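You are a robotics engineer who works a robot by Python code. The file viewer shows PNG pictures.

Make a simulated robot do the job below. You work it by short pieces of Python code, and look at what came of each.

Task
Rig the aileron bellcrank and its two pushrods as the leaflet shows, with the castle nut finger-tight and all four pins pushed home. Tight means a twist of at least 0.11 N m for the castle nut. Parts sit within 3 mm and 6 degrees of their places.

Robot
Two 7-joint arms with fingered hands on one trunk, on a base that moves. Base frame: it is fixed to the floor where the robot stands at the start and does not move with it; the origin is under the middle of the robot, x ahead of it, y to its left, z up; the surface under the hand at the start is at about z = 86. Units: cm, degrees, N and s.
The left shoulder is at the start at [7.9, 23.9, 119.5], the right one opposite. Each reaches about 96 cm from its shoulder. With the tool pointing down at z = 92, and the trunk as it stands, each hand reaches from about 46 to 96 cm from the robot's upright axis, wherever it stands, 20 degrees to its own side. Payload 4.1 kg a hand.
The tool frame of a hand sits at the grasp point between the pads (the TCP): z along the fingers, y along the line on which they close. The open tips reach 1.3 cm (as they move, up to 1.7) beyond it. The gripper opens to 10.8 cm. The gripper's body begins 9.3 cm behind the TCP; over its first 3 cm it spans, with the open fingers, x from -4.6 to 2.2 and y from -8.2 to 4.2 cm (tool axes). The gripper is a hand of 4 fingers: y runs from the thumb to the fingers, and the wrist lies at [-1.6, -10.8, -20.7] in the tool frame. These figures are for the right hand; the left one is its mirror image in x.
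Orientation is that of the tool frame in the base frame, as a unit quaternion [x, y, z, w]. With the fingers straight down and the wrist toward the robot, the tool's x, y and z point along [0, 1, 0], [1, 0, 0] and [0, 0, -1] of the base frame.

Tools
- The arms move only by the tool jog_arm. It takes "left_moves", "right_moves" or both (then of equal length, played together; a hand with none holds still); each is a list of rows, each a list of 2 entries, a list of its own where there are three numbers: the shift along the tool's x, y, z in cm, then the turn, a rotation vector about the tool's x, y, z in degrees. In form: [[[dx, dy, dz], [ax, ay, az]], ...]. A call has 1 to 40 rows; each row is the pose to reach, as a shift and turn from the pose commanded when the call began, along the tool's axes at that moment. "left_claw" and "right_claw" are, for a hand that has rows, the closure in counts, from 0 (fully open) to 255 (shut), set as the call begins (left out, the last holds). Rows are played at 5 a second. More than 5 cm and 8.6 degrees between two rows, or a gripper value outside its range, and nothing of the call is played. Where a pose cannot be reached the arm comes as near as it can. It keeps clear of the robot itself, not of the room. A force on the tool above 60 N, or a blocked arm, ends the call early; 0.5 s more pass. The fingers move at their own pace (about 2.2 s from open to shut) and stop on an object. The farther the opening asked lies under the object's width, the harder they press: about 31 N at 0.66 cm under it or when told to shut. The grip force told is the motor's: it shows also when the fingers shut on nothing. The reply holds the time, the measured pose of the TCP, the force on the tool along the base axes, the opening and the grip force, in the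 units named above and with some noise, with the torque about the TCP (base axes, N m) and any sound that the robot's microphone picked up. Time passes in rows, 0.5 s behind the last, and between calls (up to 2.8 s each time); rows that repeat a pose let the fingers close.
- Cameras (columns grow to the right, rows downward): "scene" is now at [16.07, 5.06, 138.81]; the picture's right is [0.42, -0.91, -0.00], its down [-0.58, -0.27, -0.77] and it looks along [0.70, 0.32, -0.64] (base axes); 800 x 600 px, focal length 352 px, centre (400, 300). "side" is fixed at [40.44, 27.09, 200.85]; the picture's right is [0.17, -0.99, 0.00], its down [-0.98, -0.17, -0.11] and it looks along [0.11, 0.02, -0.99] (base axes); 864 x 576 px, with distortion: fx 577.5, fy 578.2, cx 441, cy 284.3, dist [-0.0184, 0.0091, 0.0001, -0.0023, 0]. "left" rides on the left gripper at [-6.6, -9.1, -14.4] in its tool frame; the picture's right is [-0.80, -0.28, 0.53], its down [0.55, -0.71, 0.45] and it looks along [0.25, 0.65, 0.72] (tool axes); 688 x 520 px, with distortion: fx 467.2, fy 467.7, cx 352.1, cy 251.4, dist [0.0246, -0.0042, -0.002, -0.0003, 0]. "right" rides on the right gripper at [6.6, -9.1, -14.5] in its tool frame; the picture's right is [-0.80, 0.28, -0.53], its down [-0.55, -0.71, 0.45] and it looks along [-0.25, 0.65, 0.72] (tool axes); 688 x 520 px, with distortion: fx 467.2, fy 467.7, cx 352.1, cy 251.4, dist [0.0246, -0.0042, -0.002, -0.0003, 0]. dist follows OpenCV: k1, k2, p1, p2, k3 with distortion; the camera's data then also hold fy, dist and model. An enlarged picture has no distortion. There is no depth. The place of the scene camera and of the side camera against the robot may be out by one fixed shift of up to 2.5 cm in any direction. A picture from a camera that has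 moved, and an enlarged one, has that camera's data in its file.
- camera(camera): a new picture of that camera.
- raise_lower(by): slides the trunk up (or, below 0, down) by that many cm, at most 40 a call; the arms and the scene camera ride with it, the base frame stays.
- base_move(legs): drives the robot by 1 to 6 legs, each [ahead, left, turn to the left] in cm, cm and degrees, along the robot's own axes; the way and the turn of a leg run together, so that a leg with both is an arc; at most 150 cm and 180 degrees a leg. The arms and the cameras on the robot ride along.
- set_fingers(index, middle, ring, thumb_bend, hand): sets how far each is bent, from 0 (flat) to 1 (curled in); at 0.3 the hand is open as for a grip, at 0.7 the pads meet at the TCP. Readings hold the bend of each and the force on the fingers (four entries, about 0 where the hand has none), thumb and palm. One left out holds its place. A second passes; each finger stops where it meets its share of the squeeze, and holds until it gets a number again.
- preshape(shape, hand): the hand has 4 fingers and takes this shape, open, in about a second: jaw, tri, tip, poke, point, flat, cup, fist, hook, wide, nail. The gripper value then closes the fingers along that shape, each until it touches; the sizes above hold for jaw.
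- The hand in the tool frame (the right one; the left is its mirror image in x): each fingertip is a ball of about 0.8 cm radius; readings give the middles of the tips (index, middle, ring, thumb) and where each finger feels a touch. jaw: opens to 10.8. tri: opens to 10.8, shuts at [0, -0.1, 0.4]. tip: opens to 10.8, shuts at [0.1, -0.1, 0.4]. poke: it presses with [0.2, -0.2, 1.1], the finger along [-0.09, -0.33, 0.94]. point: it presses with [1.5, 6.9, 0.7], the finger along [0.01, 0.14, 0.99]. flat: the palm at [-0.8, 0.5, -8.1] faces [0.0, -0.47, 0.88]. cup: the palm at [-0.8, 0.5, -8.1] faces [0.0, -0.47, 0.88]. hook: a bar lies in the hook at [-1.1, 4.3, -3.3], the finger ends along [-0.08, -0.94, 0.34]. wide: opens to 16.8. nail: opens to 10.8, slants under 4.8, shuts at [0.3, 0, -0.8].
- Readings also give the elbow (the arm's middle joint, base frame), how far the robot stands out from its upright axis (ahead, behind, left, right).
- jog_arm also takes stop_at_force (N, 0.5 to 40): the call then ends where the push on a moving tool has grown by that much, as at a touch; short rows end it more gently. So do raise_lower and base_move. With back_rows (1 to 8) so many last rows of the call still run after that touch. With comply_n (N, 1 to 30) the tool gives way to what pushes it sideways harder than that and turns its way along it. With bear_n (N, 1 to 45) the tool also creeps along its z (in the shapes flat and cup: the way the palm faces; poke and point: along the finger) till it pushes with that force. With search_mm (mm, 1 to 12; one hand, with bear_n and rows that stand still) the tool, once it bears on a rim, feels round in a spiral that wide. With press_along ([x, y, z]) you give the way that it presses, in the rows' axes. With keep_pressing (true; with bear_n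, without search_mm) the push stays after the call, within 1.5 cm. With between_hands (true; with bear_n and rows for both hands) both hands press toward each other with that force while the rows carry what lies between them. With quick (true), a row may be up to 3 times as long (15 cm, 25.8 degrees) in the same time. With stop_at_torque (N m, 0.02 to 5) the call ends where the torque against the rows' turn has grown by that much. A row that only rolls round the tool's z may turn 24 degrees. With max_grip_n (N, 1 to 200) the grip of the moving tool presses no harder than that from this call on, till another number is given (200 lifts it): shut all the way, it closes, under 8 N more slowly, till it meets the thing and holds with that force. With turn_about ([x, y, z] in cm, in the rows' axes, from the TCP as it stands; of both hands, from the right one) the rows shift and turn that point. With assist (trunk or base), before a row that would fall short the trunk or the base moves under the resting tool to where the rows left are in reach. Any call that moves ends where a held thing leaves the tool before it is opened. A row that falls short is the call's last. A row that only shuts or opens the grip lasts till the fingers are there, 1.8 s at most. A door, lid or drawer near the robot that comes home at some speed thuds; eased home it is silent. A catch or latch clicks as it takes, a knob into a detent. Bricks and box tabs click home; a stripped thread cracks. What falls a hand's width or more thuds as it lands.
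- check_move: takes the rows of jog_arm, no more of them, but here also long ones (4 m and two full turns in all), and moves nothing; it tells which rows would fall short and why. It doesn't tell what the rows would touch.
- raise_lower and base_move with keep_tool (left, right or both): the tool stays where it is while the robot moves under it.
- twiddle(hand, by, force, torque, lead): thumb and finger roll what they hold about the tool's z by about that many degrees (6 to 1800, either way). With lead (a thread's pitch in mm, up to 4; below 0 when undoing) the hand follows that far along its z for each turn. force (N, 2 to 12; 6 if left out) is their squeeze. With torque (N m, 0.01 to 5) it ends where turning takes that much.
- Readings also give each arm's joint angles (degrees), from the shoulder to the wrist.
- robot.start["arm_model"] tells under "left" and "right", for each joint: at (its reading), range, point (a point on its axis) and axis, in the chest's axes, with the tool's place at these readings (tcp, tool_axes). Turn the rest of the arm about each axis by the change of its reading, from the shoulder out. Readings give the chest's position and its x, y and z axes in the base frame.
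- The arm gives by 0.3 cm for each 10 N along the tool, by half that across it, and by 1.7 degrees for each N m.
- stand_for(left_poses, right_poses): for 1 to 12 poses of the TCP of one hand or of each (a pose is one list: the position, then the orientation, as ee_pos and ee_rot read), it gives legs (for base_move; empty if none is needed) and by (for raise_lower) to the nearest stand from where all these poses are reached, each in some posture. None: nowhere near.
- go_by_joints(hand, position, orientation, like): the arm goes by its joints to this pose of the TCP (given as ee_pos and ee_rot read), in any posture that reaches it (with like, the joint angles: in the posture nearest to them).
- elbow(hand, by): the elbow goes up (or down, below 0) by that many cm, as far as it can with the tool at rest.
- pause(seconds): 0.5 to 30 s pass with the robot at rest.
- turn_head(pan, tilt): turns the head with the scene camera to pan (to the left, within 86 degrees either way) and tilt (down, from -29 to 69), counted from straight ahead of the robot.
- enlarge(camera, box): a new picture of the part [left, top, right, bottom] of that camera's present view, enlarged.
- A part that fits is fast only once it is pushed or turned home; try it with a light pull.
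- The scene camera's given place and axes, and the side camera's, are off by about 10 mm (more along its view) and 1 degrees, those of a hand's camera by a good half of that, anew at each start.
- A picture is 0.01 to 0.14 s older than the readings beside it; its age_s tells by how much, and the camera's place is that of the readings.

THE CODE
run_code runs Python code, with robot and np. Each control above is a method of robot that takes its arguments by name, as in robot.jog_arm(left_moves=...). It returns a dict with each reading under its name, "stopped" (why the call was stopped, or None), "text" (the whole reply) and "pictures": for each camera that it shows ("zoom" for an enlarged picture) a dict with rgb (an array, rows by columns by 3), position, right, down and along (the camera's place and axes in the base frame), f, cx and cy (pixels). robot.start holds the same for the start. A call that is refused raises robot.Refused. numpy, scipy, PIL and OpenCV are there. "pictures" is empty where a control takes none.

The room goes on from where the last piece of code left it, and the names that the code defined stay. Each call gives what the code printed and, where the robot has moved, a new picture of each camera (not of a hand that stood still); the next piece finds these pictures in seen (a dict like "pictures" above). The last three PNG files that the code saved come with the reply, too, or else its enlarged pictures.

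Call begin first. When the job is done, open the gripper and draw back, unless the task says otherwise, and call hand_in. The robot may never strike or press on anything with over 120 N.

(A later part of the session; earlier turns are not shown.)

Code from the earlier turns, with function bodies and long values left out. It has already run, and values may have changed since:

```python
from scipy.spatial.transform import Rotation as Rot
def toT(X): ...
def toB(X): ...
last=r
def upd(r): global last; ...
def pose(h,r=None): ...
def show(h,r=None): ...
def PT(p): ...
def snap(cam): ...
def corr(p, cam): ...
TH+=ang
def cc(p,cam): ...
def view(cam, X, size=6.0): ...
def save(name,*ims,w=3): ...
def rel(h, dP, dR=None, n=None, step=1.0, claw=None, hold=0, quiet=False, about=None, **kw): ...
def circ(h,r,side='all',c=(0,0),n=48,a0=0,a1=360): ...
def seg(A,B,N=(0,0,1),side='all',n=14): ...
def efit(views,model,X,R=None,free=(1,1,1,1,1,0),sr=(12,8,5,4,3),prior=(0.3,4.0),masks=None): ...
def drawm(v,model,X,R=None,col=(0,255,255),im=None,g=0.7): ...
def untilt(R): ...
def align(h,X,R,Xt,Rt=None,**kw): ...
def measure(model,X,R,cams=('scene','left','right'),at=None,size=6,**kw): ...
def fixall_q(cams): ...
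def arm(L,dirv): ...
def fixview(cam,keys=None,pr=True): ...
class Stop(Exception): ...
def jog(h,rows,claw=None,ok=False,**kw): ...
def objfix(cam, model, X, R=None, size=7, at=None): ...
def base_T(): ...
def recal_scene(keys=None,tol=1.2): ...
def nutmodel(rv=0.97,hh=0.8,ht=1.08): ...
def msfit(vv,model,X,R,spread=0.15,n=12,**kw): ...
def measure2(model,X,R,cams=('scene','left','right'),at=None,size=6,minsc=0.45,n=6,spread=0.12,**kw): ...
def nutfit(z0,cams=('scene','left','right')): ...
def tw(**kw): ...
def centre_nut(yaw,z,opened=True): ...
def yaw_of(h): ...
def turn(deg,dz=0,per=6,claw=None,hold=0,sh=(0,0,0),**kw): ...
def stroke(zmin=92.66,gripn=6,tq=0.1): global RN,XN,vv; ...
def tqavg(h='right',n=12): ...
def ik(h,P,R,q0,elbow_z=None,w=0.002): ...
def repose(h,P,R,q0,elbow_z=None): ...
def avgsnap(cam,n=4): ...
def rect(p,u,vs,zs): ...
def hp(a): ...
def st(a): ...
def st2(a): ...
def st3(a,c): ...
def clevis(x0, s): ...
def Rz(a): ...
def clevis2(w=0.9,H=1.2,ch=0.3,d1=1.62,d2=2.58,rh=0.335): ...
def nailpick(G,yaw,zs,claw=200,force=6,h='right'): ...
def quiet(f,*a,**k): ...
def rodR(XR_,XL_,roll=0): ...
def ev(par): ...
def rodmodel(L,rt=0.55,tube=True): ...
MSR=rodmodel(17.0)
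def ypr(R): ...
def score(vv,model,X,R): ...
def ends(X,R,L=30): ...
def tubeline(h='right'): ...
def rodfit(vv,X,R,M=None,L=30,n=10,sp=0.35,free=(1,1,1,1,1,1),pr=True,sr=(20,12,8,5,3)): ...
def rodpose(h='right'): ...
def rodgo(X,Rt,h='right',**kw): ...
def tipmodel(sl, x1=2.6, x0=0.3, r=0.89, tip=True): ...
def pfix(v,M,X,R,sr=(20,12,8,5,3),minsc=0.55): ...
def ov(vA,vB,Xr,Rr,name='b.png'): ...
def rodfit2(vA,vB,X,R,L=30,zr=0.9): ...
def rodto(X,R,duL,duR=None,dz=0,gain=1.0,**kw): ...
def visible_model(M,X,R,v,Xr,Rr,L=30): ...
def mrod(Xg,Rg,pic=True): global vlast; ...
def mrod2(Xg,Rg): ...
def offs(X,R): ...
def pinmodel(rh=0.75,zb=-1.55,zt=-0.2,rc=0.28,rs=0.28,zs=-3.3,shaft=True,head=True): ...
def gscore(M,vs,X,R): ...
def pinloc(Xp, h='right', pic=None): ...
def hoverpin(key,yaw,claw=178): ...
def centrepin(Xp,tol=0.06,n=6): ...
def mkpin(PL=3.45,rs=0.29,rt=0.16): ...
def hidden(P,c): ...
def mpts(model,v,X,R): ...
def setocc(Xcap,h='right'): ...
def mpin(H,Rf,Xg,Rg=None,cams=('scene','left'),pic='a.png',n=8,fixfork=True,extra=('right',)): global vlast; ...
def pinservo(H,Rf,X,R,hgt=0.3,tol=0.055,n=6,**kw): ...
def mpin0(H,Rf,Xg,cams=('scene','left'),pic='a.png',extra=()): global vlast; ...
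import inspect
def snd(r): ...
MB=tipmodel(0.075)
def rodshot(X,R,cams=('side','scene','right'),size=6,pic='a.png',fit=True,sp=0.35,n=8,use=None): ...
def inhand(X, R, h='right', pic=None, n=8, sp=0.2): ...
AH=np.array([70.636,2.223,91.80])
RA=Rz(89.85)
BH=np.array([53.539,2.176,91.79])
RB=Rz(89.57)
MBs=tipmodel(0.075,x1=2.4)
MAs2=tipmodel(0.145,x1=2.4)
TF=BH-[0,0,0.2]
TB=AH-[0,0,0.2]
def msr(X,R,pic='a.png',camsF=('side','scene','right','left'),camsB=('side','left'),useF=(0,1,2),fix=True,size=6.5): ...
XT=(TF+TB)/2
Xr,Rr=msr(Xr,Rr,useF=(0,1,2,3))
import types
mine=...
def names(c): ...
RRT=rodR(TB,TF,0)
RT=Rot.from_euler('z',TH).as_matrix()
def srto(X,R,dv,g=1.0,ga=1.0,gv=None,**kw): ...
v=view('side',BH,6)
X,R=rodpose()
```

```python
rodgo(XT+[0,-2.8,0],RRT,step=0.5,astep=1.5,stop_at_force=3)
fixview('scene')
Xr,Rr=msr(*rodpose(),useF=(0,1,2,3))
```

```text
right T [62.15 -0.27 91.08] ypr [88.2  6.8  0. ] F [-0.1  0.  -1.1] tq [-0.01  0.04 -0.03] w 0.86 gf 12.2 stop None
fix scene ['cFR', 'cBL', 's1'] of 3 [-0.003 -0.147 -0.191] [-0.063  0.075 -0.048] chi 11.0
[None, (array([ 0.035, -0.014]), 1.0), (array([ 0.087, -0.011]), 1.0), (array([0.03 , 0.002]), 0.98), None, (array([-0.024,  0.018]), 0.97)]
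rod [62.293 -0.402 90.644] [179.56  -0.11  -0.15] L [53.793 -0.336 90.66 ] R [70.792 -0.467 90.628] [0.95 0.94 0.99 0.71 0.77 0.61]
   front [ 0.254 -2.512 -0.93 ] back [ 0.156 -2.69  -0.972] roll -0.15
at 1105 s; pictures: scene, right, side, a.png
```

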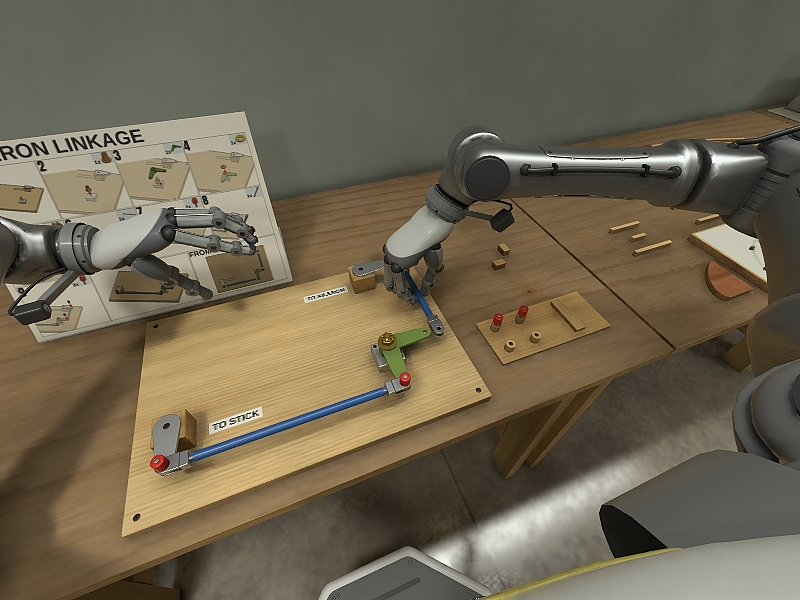

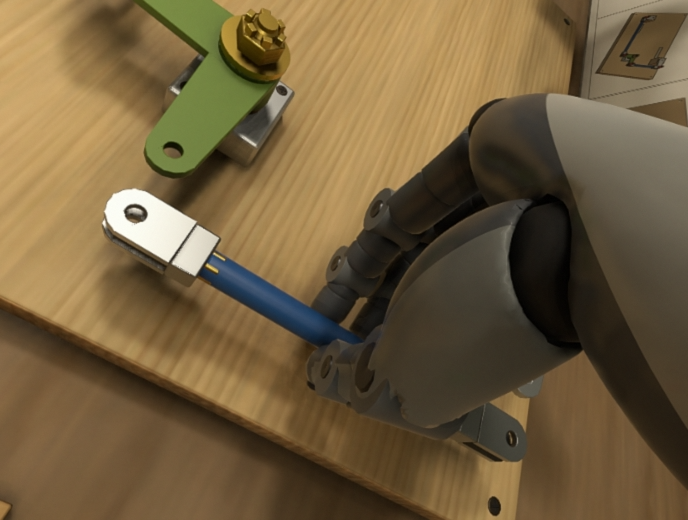

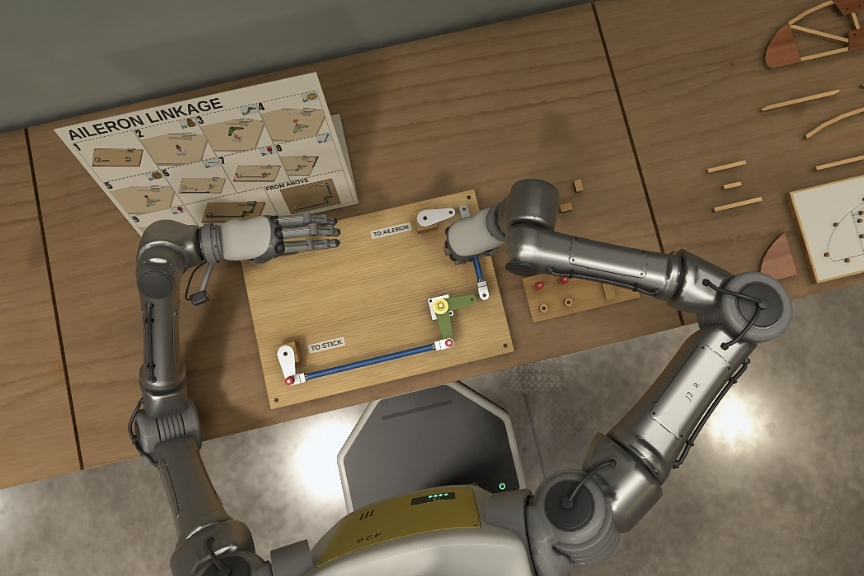

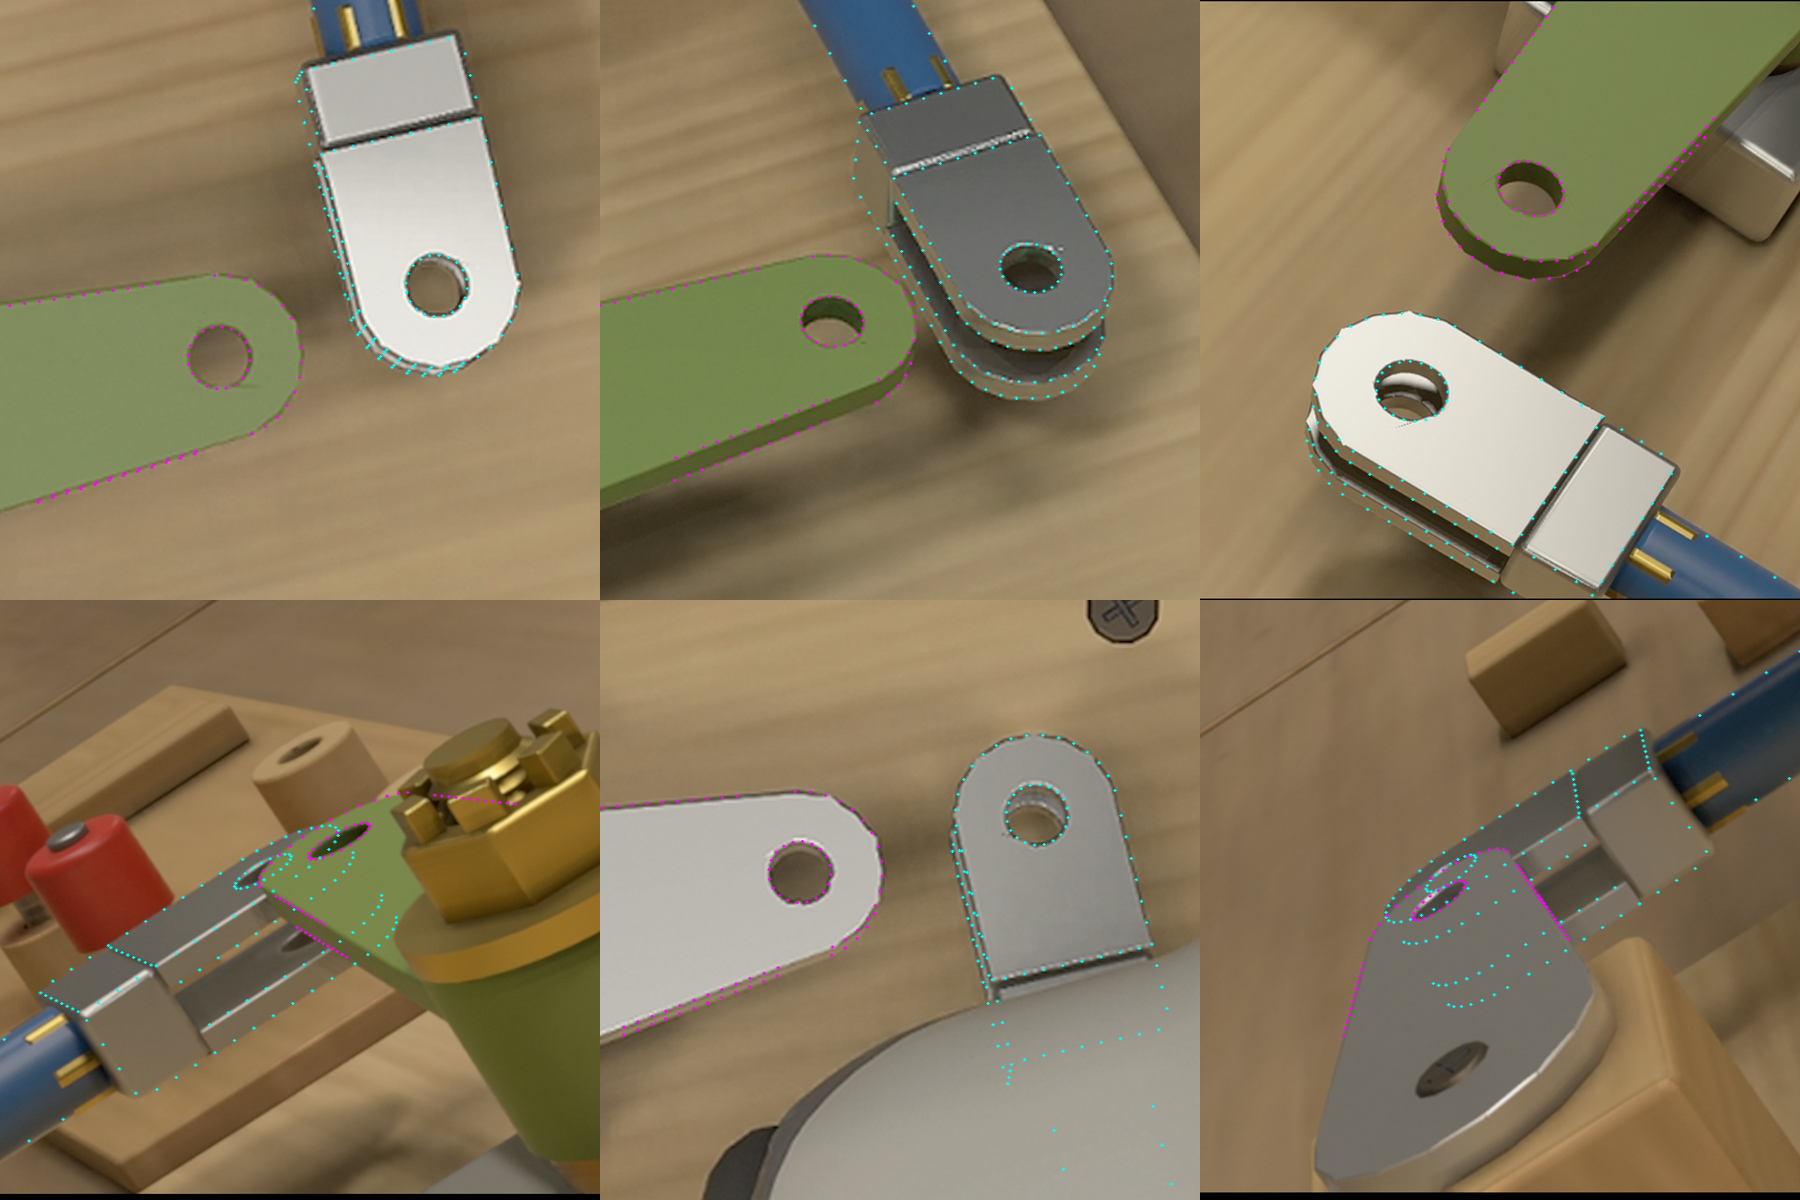

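```python
print(last['text'][:300])
for k in range(4):
    e=XT+[0,-2.25,0]-Xr; f=Xr+Rr[:,0]*8.5-TF; b=Xr-Rr[:,0]*8.5-TB
    if abs(f[2])<0.035 and abs(b[2])<0.035 and abs(e[0])<0.08 and abs(f[1]-b[1])<0.12: break
    g=0.92 if np.linalg.norm(e)>0.4 else 0.6
    Xr,Rr,r=srto(Xr,Rr,-2.25,g=g,ga=0.7,stop_at_force=3)
    if r['stopped']: break
    Xr,Rr=msr(Xr,Rr,useF=(0,1,2,3))
show('right')
```

```text
time: 1105.5
left_ee_pos: [51.87, 52.55, 99.97]
left_ee_rot: [0.916, 0.15, 0.062, 0.368]
left_ft_force: [-0.5, 0.3, 0.9]
left_wrist_torque: [-0.02, 0.02, 0.0]
left_grip_width: 10.55
left_grasp_force: 0.0
left_shape: jaw
left_bend: [0.32, 0.3, 0.3, 0.31]
left_finger forces: [0.1, 0.0, 0.0, 0.1, 0.0, 
[None, (array([ 0.046, -0.042]), 0.99), (array([-0.034,  0.044]), 1.0), (array([0.029, 0.011]), 0.98), None, (array([-0.02 ,  0.021]), 0.98)]
rod [62.057 -0.563 91.957] [179.45   0.04   0.03] L [53.558 -0.482 91.952] R [70.557 -0.645 91.963] [0.96 0.91 0.95 0.94 0.79 0.89]
   front [ 0.019 -2.658  0.362] back [-0.079 -2.868  0.363] roll 0.03
[None, (array([ 0.04 , -0.027]), 1.0), (array([ 0.075, -0.085]), 1.0), (array([0.041, 0.062]), 0.97), None, (array([-0.024,  0.061]), 0.99)]
rod [62.004 -0.114 91.563] [179.99   0.4   -0.53] L [53.504 -0.112 91.504] R [70.504 -0.115 91.621] [0.93 0.93 0.95 0.83 0.77 0.85]
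   front [-0.035 -2.288 -0.086] back [-0.132 -2.338  0.021] roll -0.53
[None, (array([ 0.043, -0.039]), 0.99), (array([-0.027, -0.04 ]), 0.99), (array([0.016, 0.002]), 0.97), None, (array([-0.025, -0.001]), 0.98)]
rod [62.065 -0.09  91.646] [-179.45    0.22   -0.47] L [53.565 -0.172 91.614] R [70.564 -0.008 91.678] [0.96 0.94 0.96 0.88 0.79 0.82]
   front [ 0.026 -2.348  0.024] back [-0.072 -2.231  0.078] roll -0.47
[None, (array([ 0.044, -0.041]), 0.99), (array([-0.046,  0.193]), 1.0), (array([ 0.02 , -0.002]), 0.98), None, (array([-0.027,  0.02 ]), 1.0)]
rod [62.098 -0.057 91.613] [-179.5    -0.85    1.1 ] L [53.599 -0.132 91.738] R [70.597  0.017 91.487] [0.96 0.91 0.96 0.9  0.74 0.8 ]
   front [ 0.06  -2.308  0.148] back [-0.039 -2.206 -0.113] roll 1.1
right T [61.96  0.02 91.96] ypr [88.7  7.6  0.1] F [-0.   0.2 -0.9] tq [ 0.01 -0.   -0.01] w 0.85 gf 11.6 stop None
at 1110 s; pictures: scene, right, side, a.png
```

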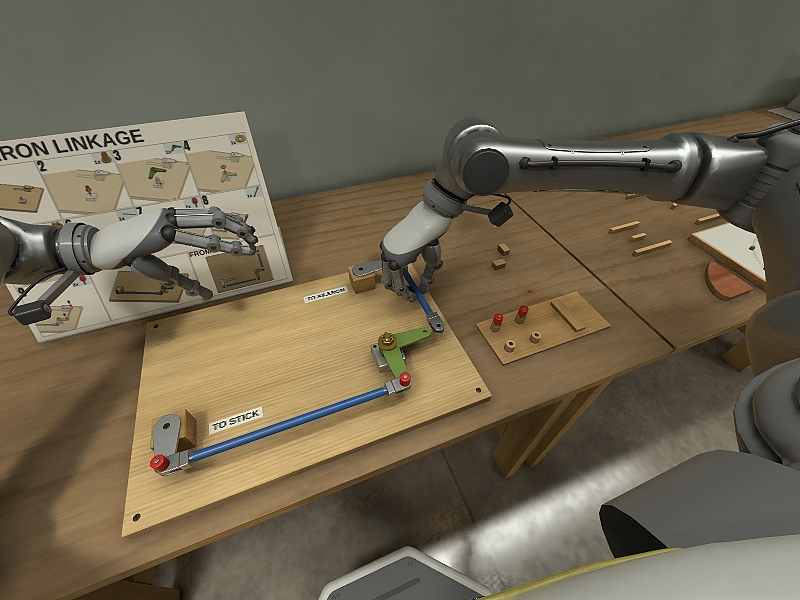

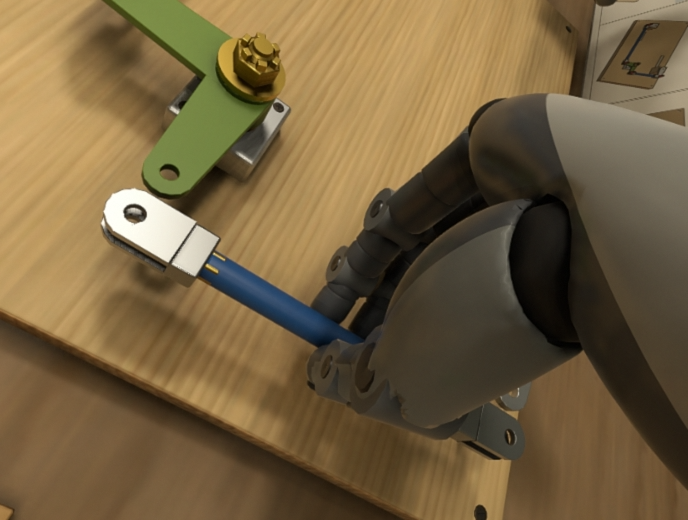

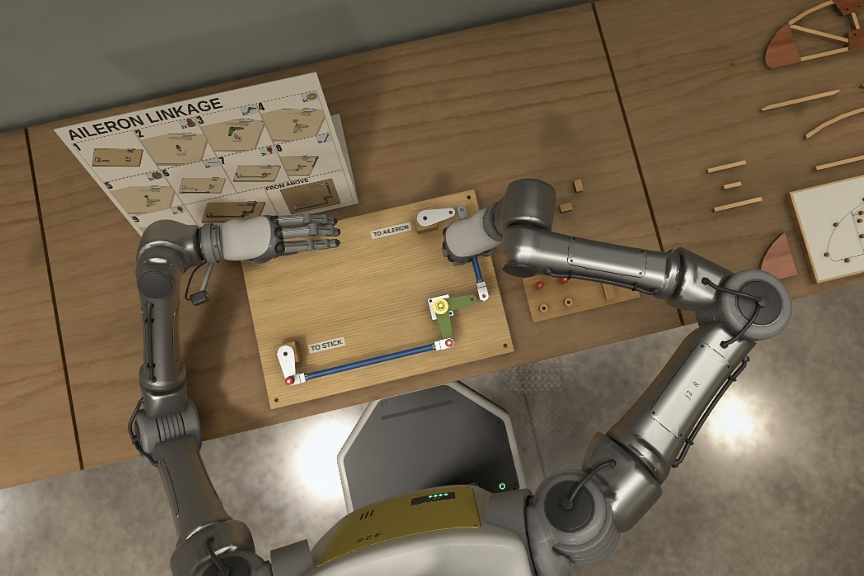

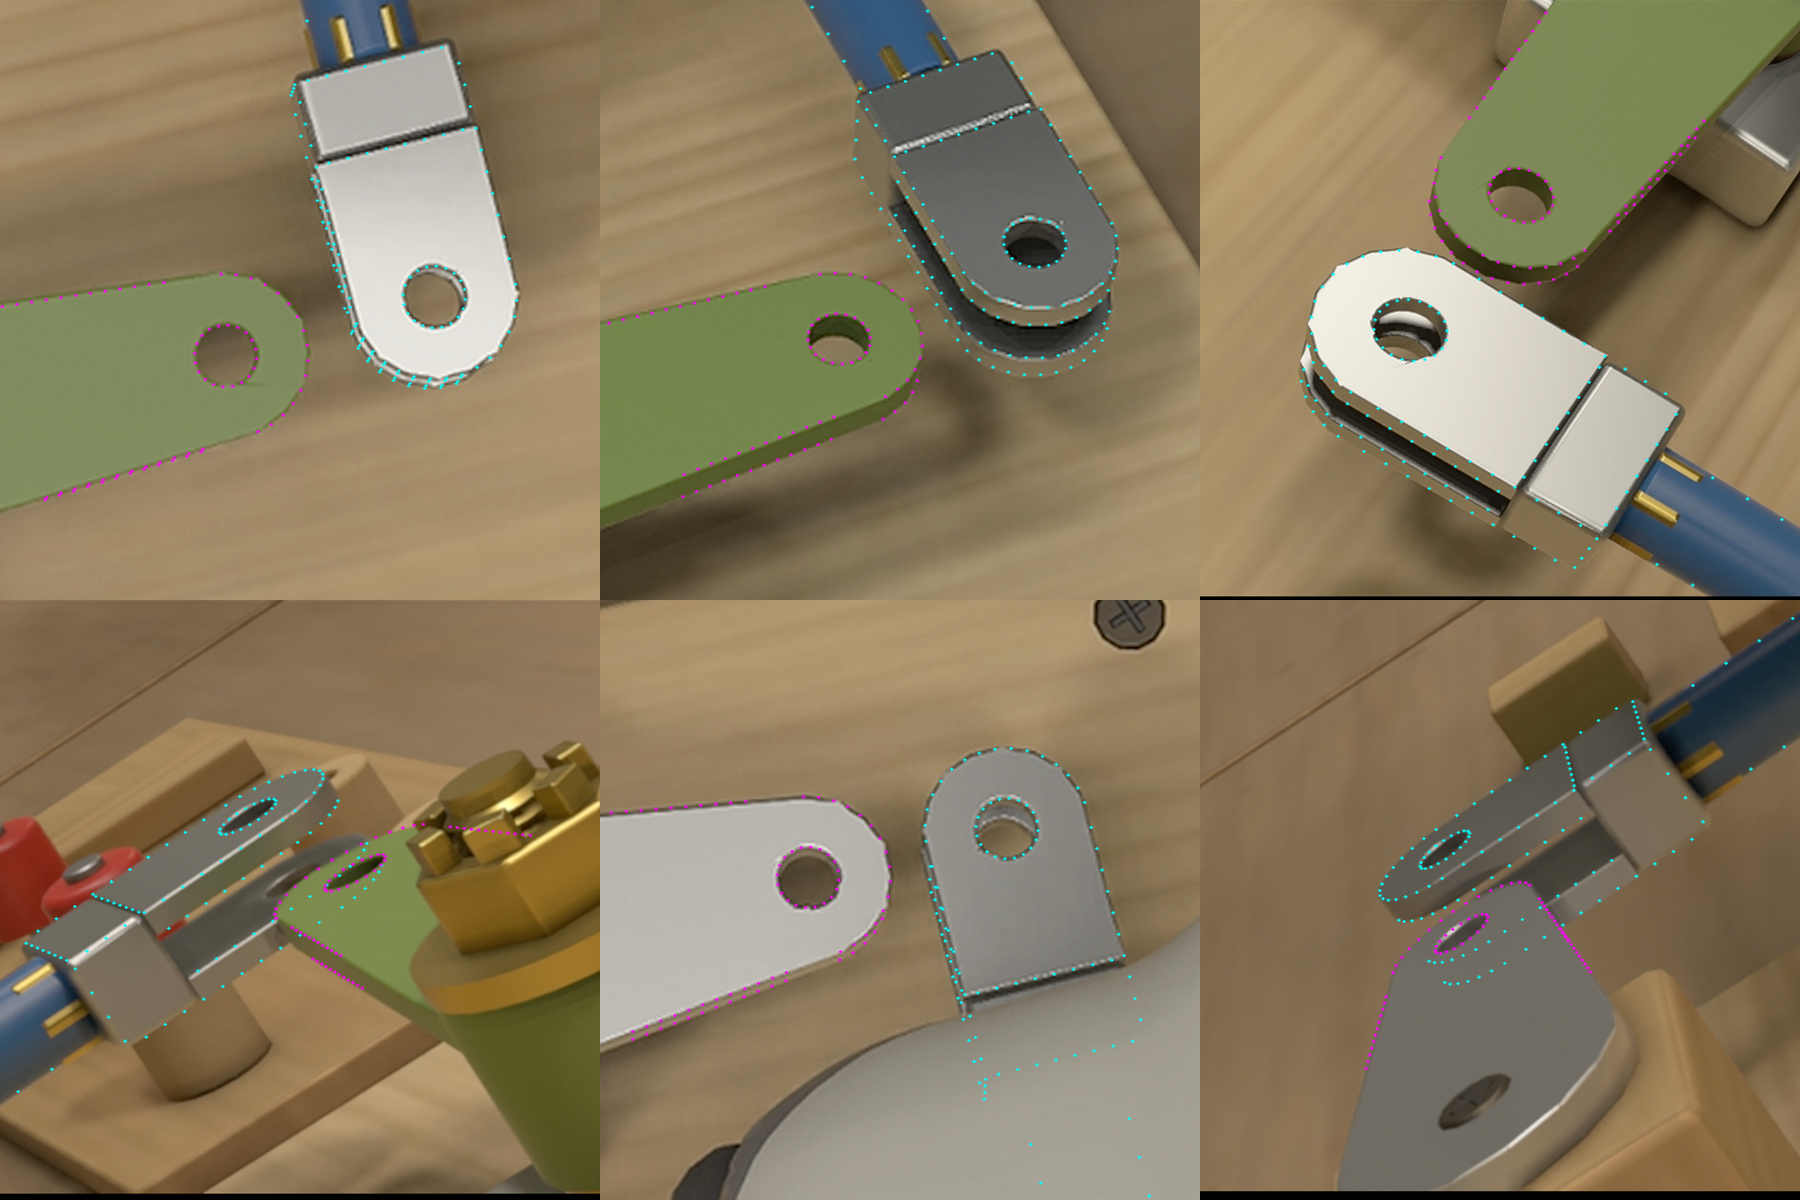

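```python
def runup(X,R,dv,back=0.9,g=1.0,ga=1.0,**kw):
    d=(XT+[0,dv,0]-X)*g; a=Rot.from_matrix(RRT@R.T).as_rotvec(degrees=True)*ga
    P,Rh_=pose('right'); t=lambda q:(Rh_.T@np.array(q,float)).tolist()
    rows=[[t(d*0.5+[0,-back*0.5,0]),t(a*0.5)]]+[[t(d+[0,-back,0]),t(a)]]*2+[[t(d+[0,-back*(1-k/4),0]),t(a)] for k in range(1,5)]
    r=jog('right',rows,None,turn_about=t(X-P),**kw)
    if r['stopped']: show('right')
    return X+d,Rot.from_rotvec(a,degrees=True).as_matrix()@R,r
for k in range(4):
    Xr,Rr,r=runup(Xr,Rr,-2.25,g=0.5 if k==0 else 0.9,ga=0.5 if k==0 else 0.85,stop_at_force=3)
    if r['stopped']: break
    Xr,Rr=msr(Xr,Rr,useF=(0,1,2,3)); show('right')
    f=Xr+Rr[:,0]*8.5-TF; b=Xr-Rr[:,0]*8.5-TB
    if abs(f[2])<0.04 and abs(b[2])<0.04 and abs(f[0]+b[0])<0.25 and abs(f[1]-b[1])<0.2: break
```

```text
[None, (array([ 0.049, -0.034]), 0.99), (array([0.006, 0.099]), 1.0), (array([0.037, 0.038]), 0.98), None, (array([-0.013,  0.04 ]), 0.99)]
rod [62.021 -0.067 91.619] [-178.14    0.06    1.74] L [53.525 -0.343 91.61 ] R [70.517  0.208 91.628] [0.97 0.89 0.96 0.89 0.73 0.82]
   front [-0.014 -2.519  0.02 ] back [-0.119 -2.015  0.028] roll 1.74
right T [61.93  0.02 91.96] ypr [88.8  6.9 -0. ] F [ 0.2 -0.1  0. ] tq [-0.01 -0.02  0.01] w 0.76 gf 12.0 stop None
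[None, (array([ 0.034, -0.042]), 1.0), (array([-0.016,  0.093]), 1.0), (array([ 0.014, -0.002]), 0.99), None, (array([-0.023, -0.015]), 1.0)]
rod [62.007 -0.04  91.604] [-179.71    0.39   -0.63] L [53.507 -0.083 91.545] R [70.506  0.003 91.662] [0.94 0.92 0.95 0.88 0.78 0.83]
   front [-0.032 -2.259 -0.045] back [-0.13  -2.22   0.062] roll -0.63
right T [61.92 -0.09 92.03] ypr [87.   5.4 -0.4] F [-0.6 -0.2 -0.4] tq [ 0.    0.01 -0.02] w 0.75 gf 11.8 stop None
[None, (array([ 0.043, -0.042]), 0.99), (array([ 0.056, -0.002]), 0.99), (array([0.032, 0.03 ]), 0.98), None, (array([-0.019,  0.022]), 1.0)]
rod [62.116  0.035 91.586] [-179.87    0.24   -0.56] L [53.616  0.015 91.551] R [70.616  0.054 91.621] [0.93 0.94 0.95 0.87 0.78 0.81]
   front [ 0.077 -2.161 -0.039] back [-0.02  -2.169  0.021] roll -0.56
right T [62.01  0.16 91.91] ypr [87.1  5.9 -0.3] F [ 0.1  1.  -1.1] tq [ 0.03  0.01 -0.01] w 0.73 gf 12.2 stop None
at 1116 s; pictures: scene, side, a.png
```

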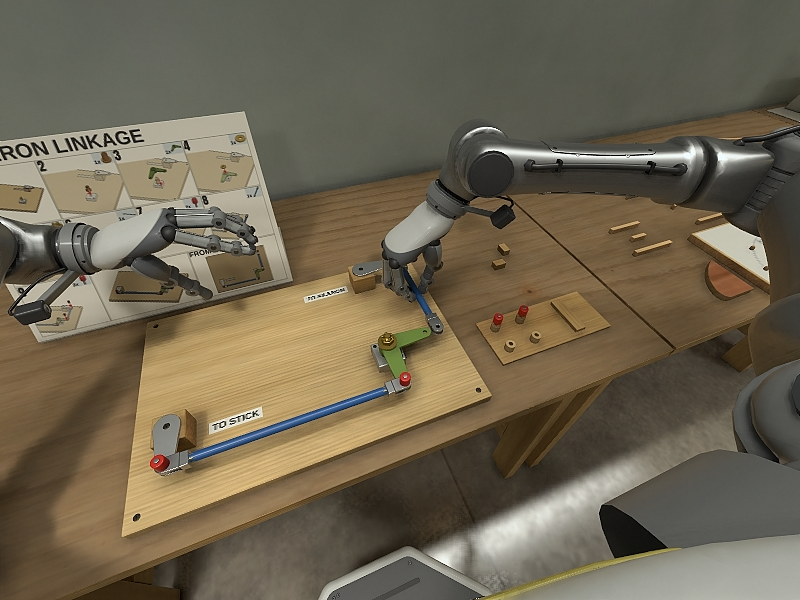

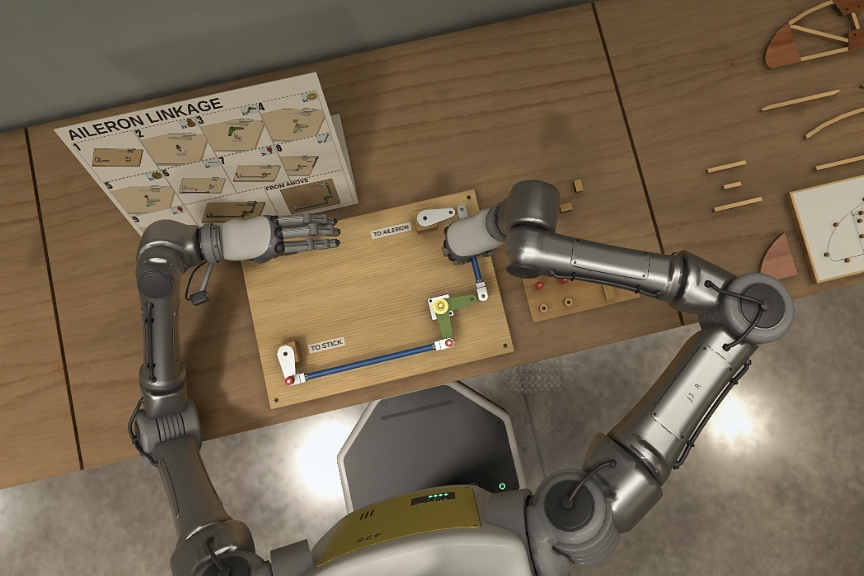

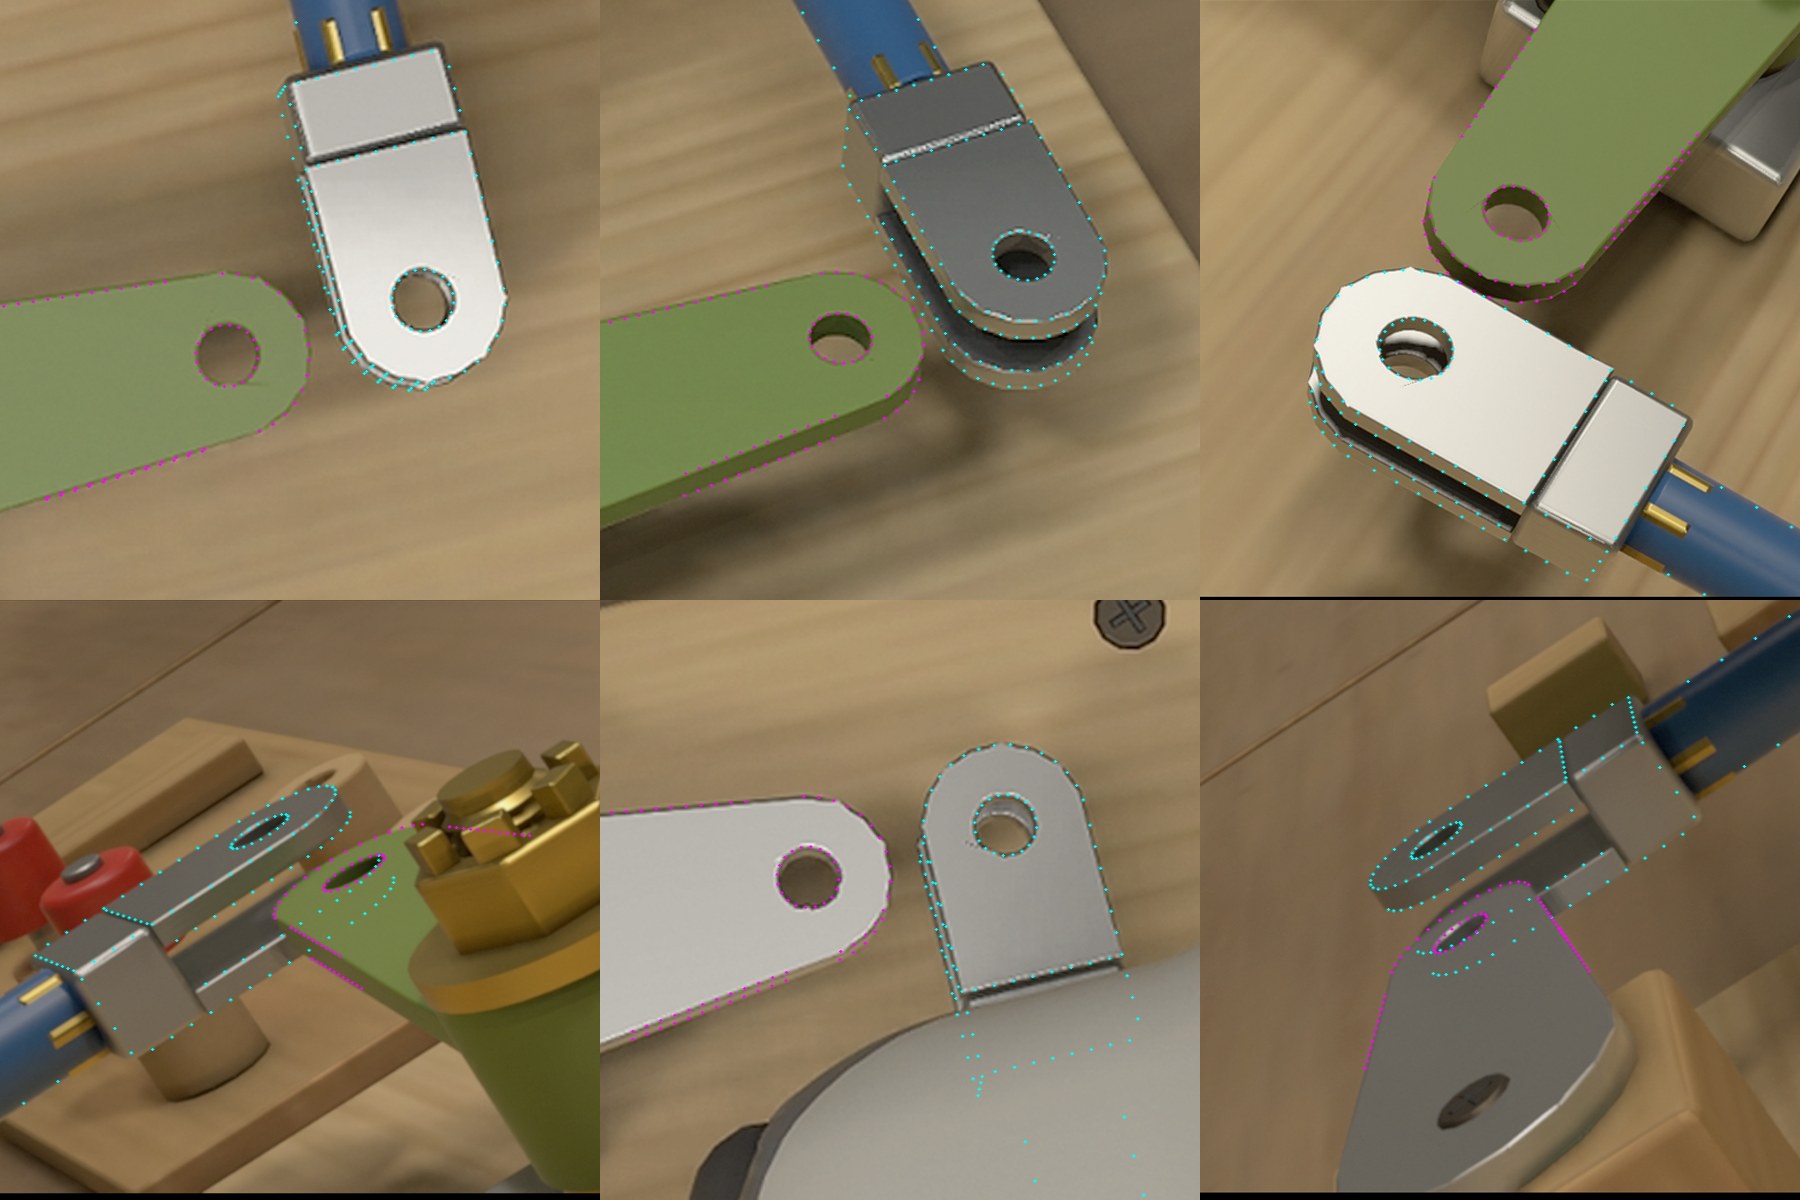

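```python
r=rel('right',[0,0.8,0.0],n=6,stop_at_force=3)
Xr,Rr=msr(Xr+[0,0.75,0],Rr,useF=(0,1,2,3))
print(last['right_finger forces'])
```

```text
right T [61.93  0.97 91.92] ypr [87.1  5.9 -0.3] F [-0.3  0.1 -1. ] tq [-0.03  0.    0.02] w 0.73 gf 12.3 stop None
[None, (array([ 0.03 , -0.028]), 0.91), (array([ 0.083, -0.005]), 0.8), (array([ 0.025, -0.024]), 0.95), None, (array([-0.017, -0.003]), 0.99)]
rod [62.035  0.86  91.562] [-179.81    0.28   -0.9 ] L [53.536  0.831 91.521] R [70.535  0.888 91.603] [0.92 0.89 0.95 0.86 0.76 0.8 ]
   front [-0.003 -1.345 -0.069] back [-0.101 -1.335  0.003] roll -0.9
[5.8, 4.4, 0.1, 0.1, 10.2, 0.0]
at 1117 s; pictures: scene, right, side, a.png
```

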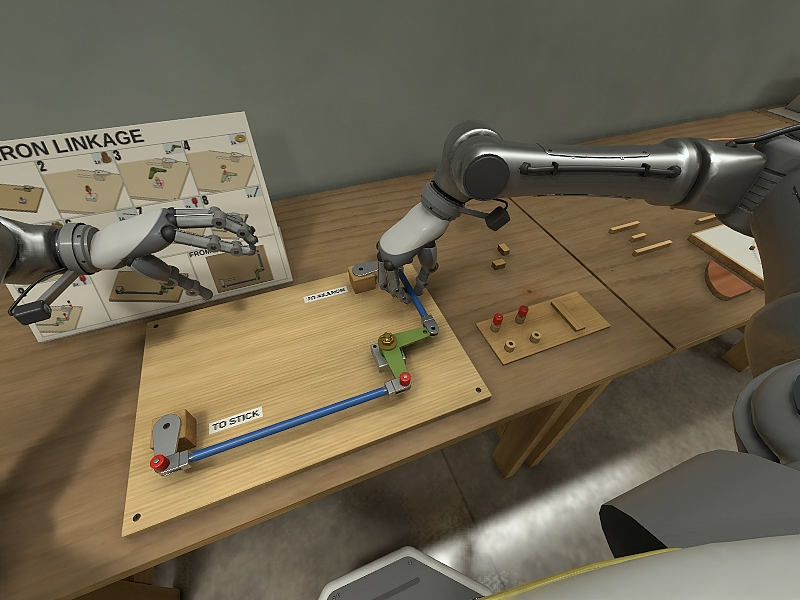

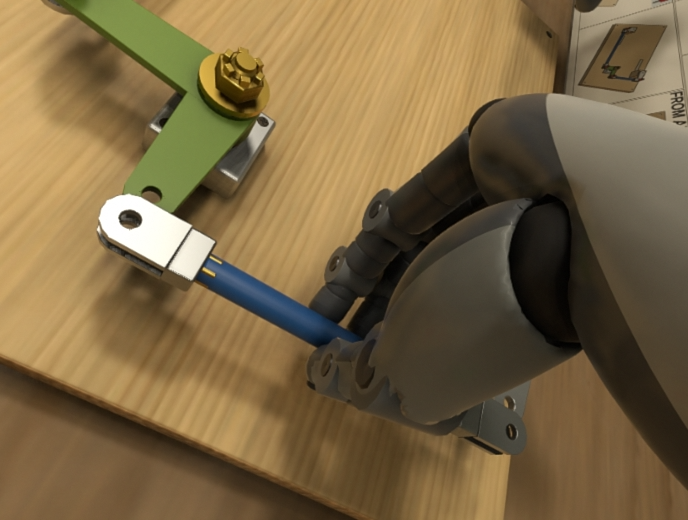

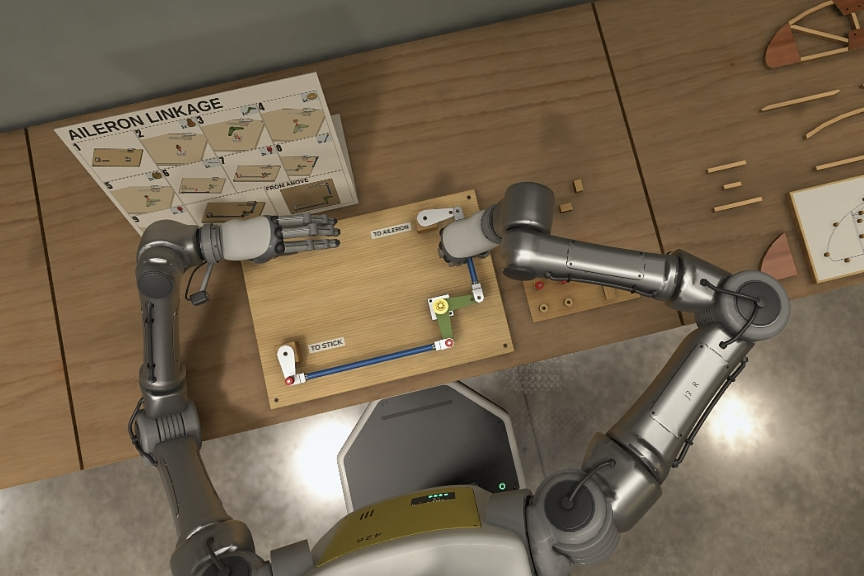

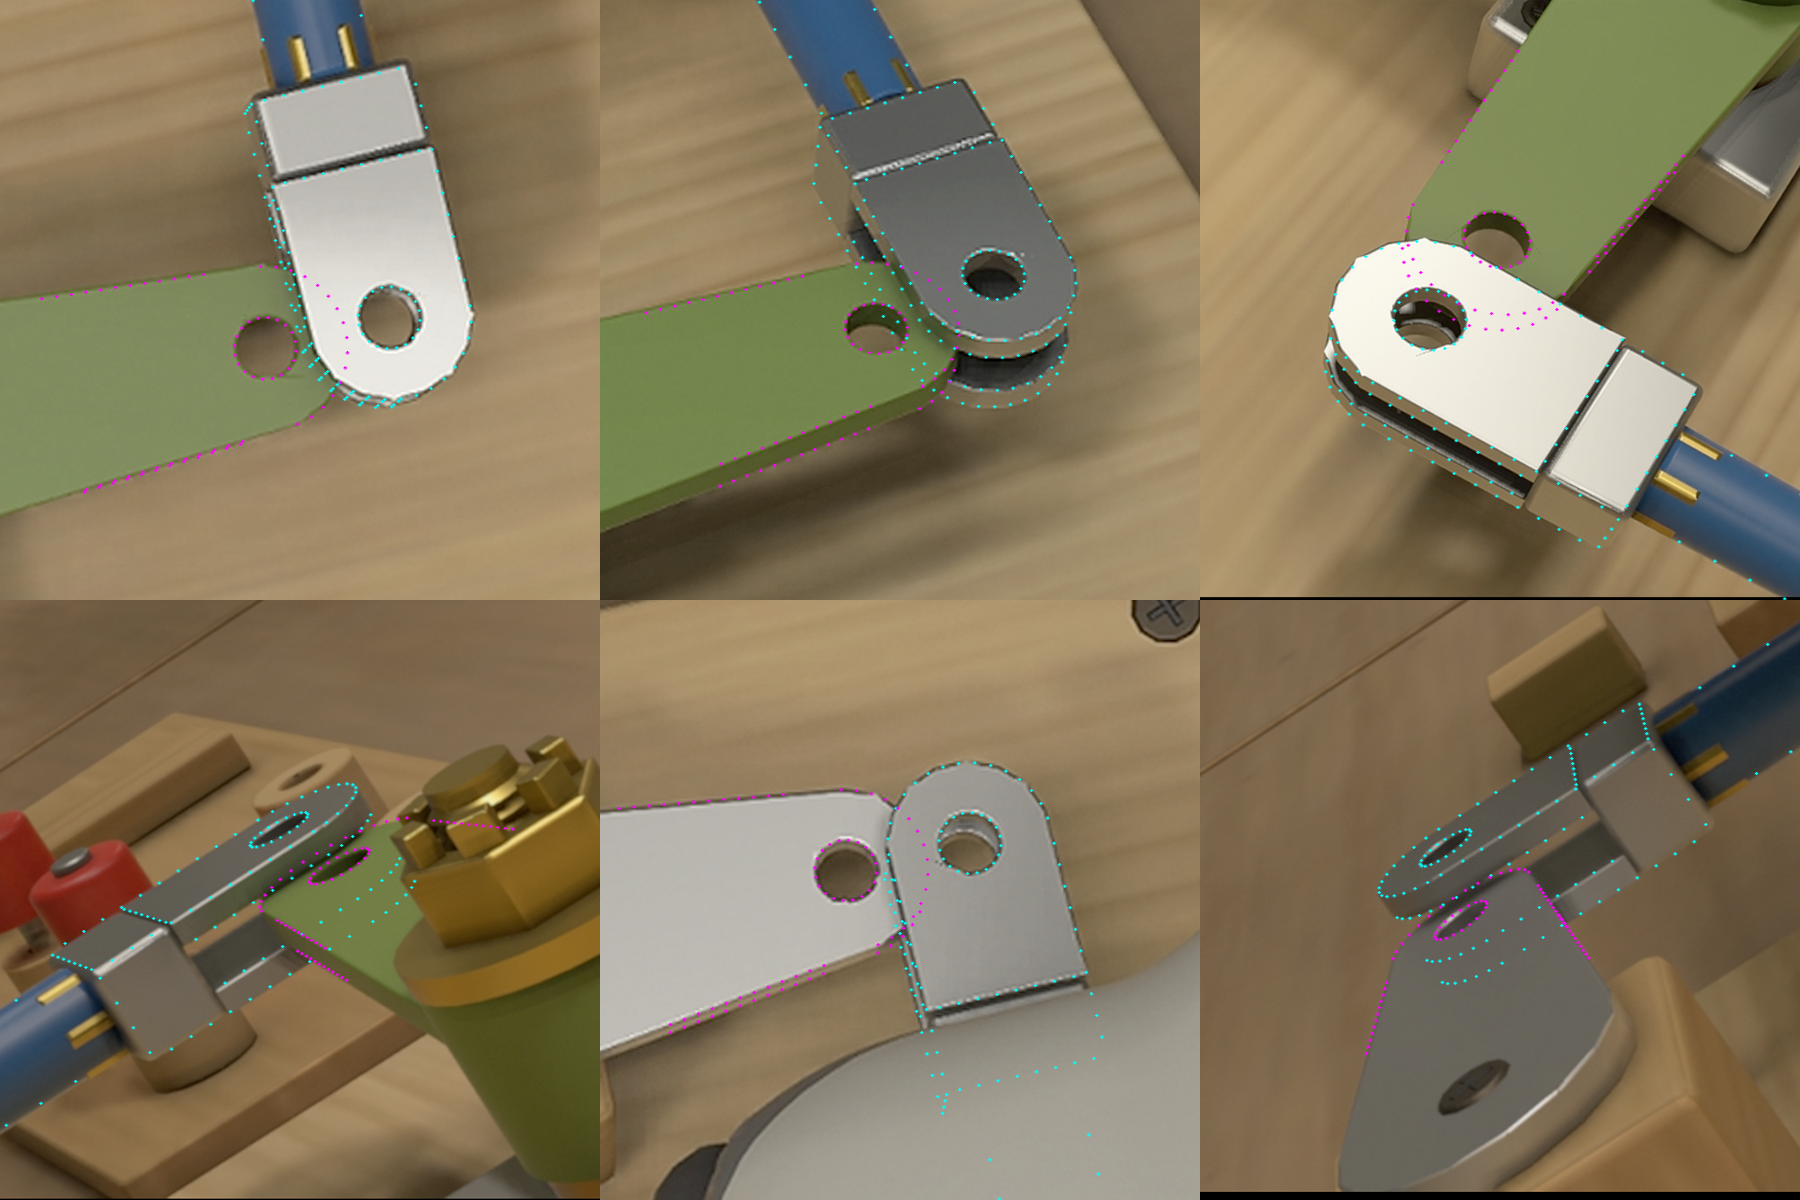

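```python
def msr2(X,R,pic='a.png',size=4.5,extra=()):
    f=X+R[:,0]*8.5; b=X-R[:,0]*8.5
    vv=[view('side',f+[0.5,0.2,0.5],size),view('side',b+[-0.5,0.2,0.5],size)]
    Mt=[m for m in MSR if m['side']!='sil' and m['P'][:,2].min()>0.5]
    X0=np.r_[X[:2],ZR]; R0=Rz(ypr(R)[0])
    X,R=rodfit(vv,X0,R0,M=Mt,L=17,n=5,sp=0.0,free=(1,1,0,0,0,1),pr=False)
    f=X+R[:,0]*8.5; b=X-R[:,0]*8.5
    print('   front',(f-TF)[:2].round(3),'back',(b-TB)[:2].round(3),np.round(score(vv,Mt,X,R),2))
    ex=[view(c,p,6) for c,p in extra]
    save(pic,drawm(vv[0],MBs,BH,RB,(255,0,255),drawm(vv[0],Mt,X,R)),drawm(vv[1],MAs2,AH,RA,(255,0,255),drawm(vv[1],Mt,X,R)),*ex)
    globals()['vlast']=vv
    return X,R
ZR=91.55
r=rel('right',[0.05,1.02,0.0],n=7,stop_at_force=4)
Xr,Rr=msr2(Xr+[0.05,1.0,0],Rr)
```

```text
right T [62.25  1.86 91.93] ypr [87.1  5.9 -0.3] F [-0.7 -0.2 -0.9] tq [0.02 0.   0.02] w 0.75 gf 12.2 stop None
   front [ 0.279 -0.324] back [ 0.181 -0.479] [1.   0.81]
at 1119 s; pictures: scene, right, side, a.png
```

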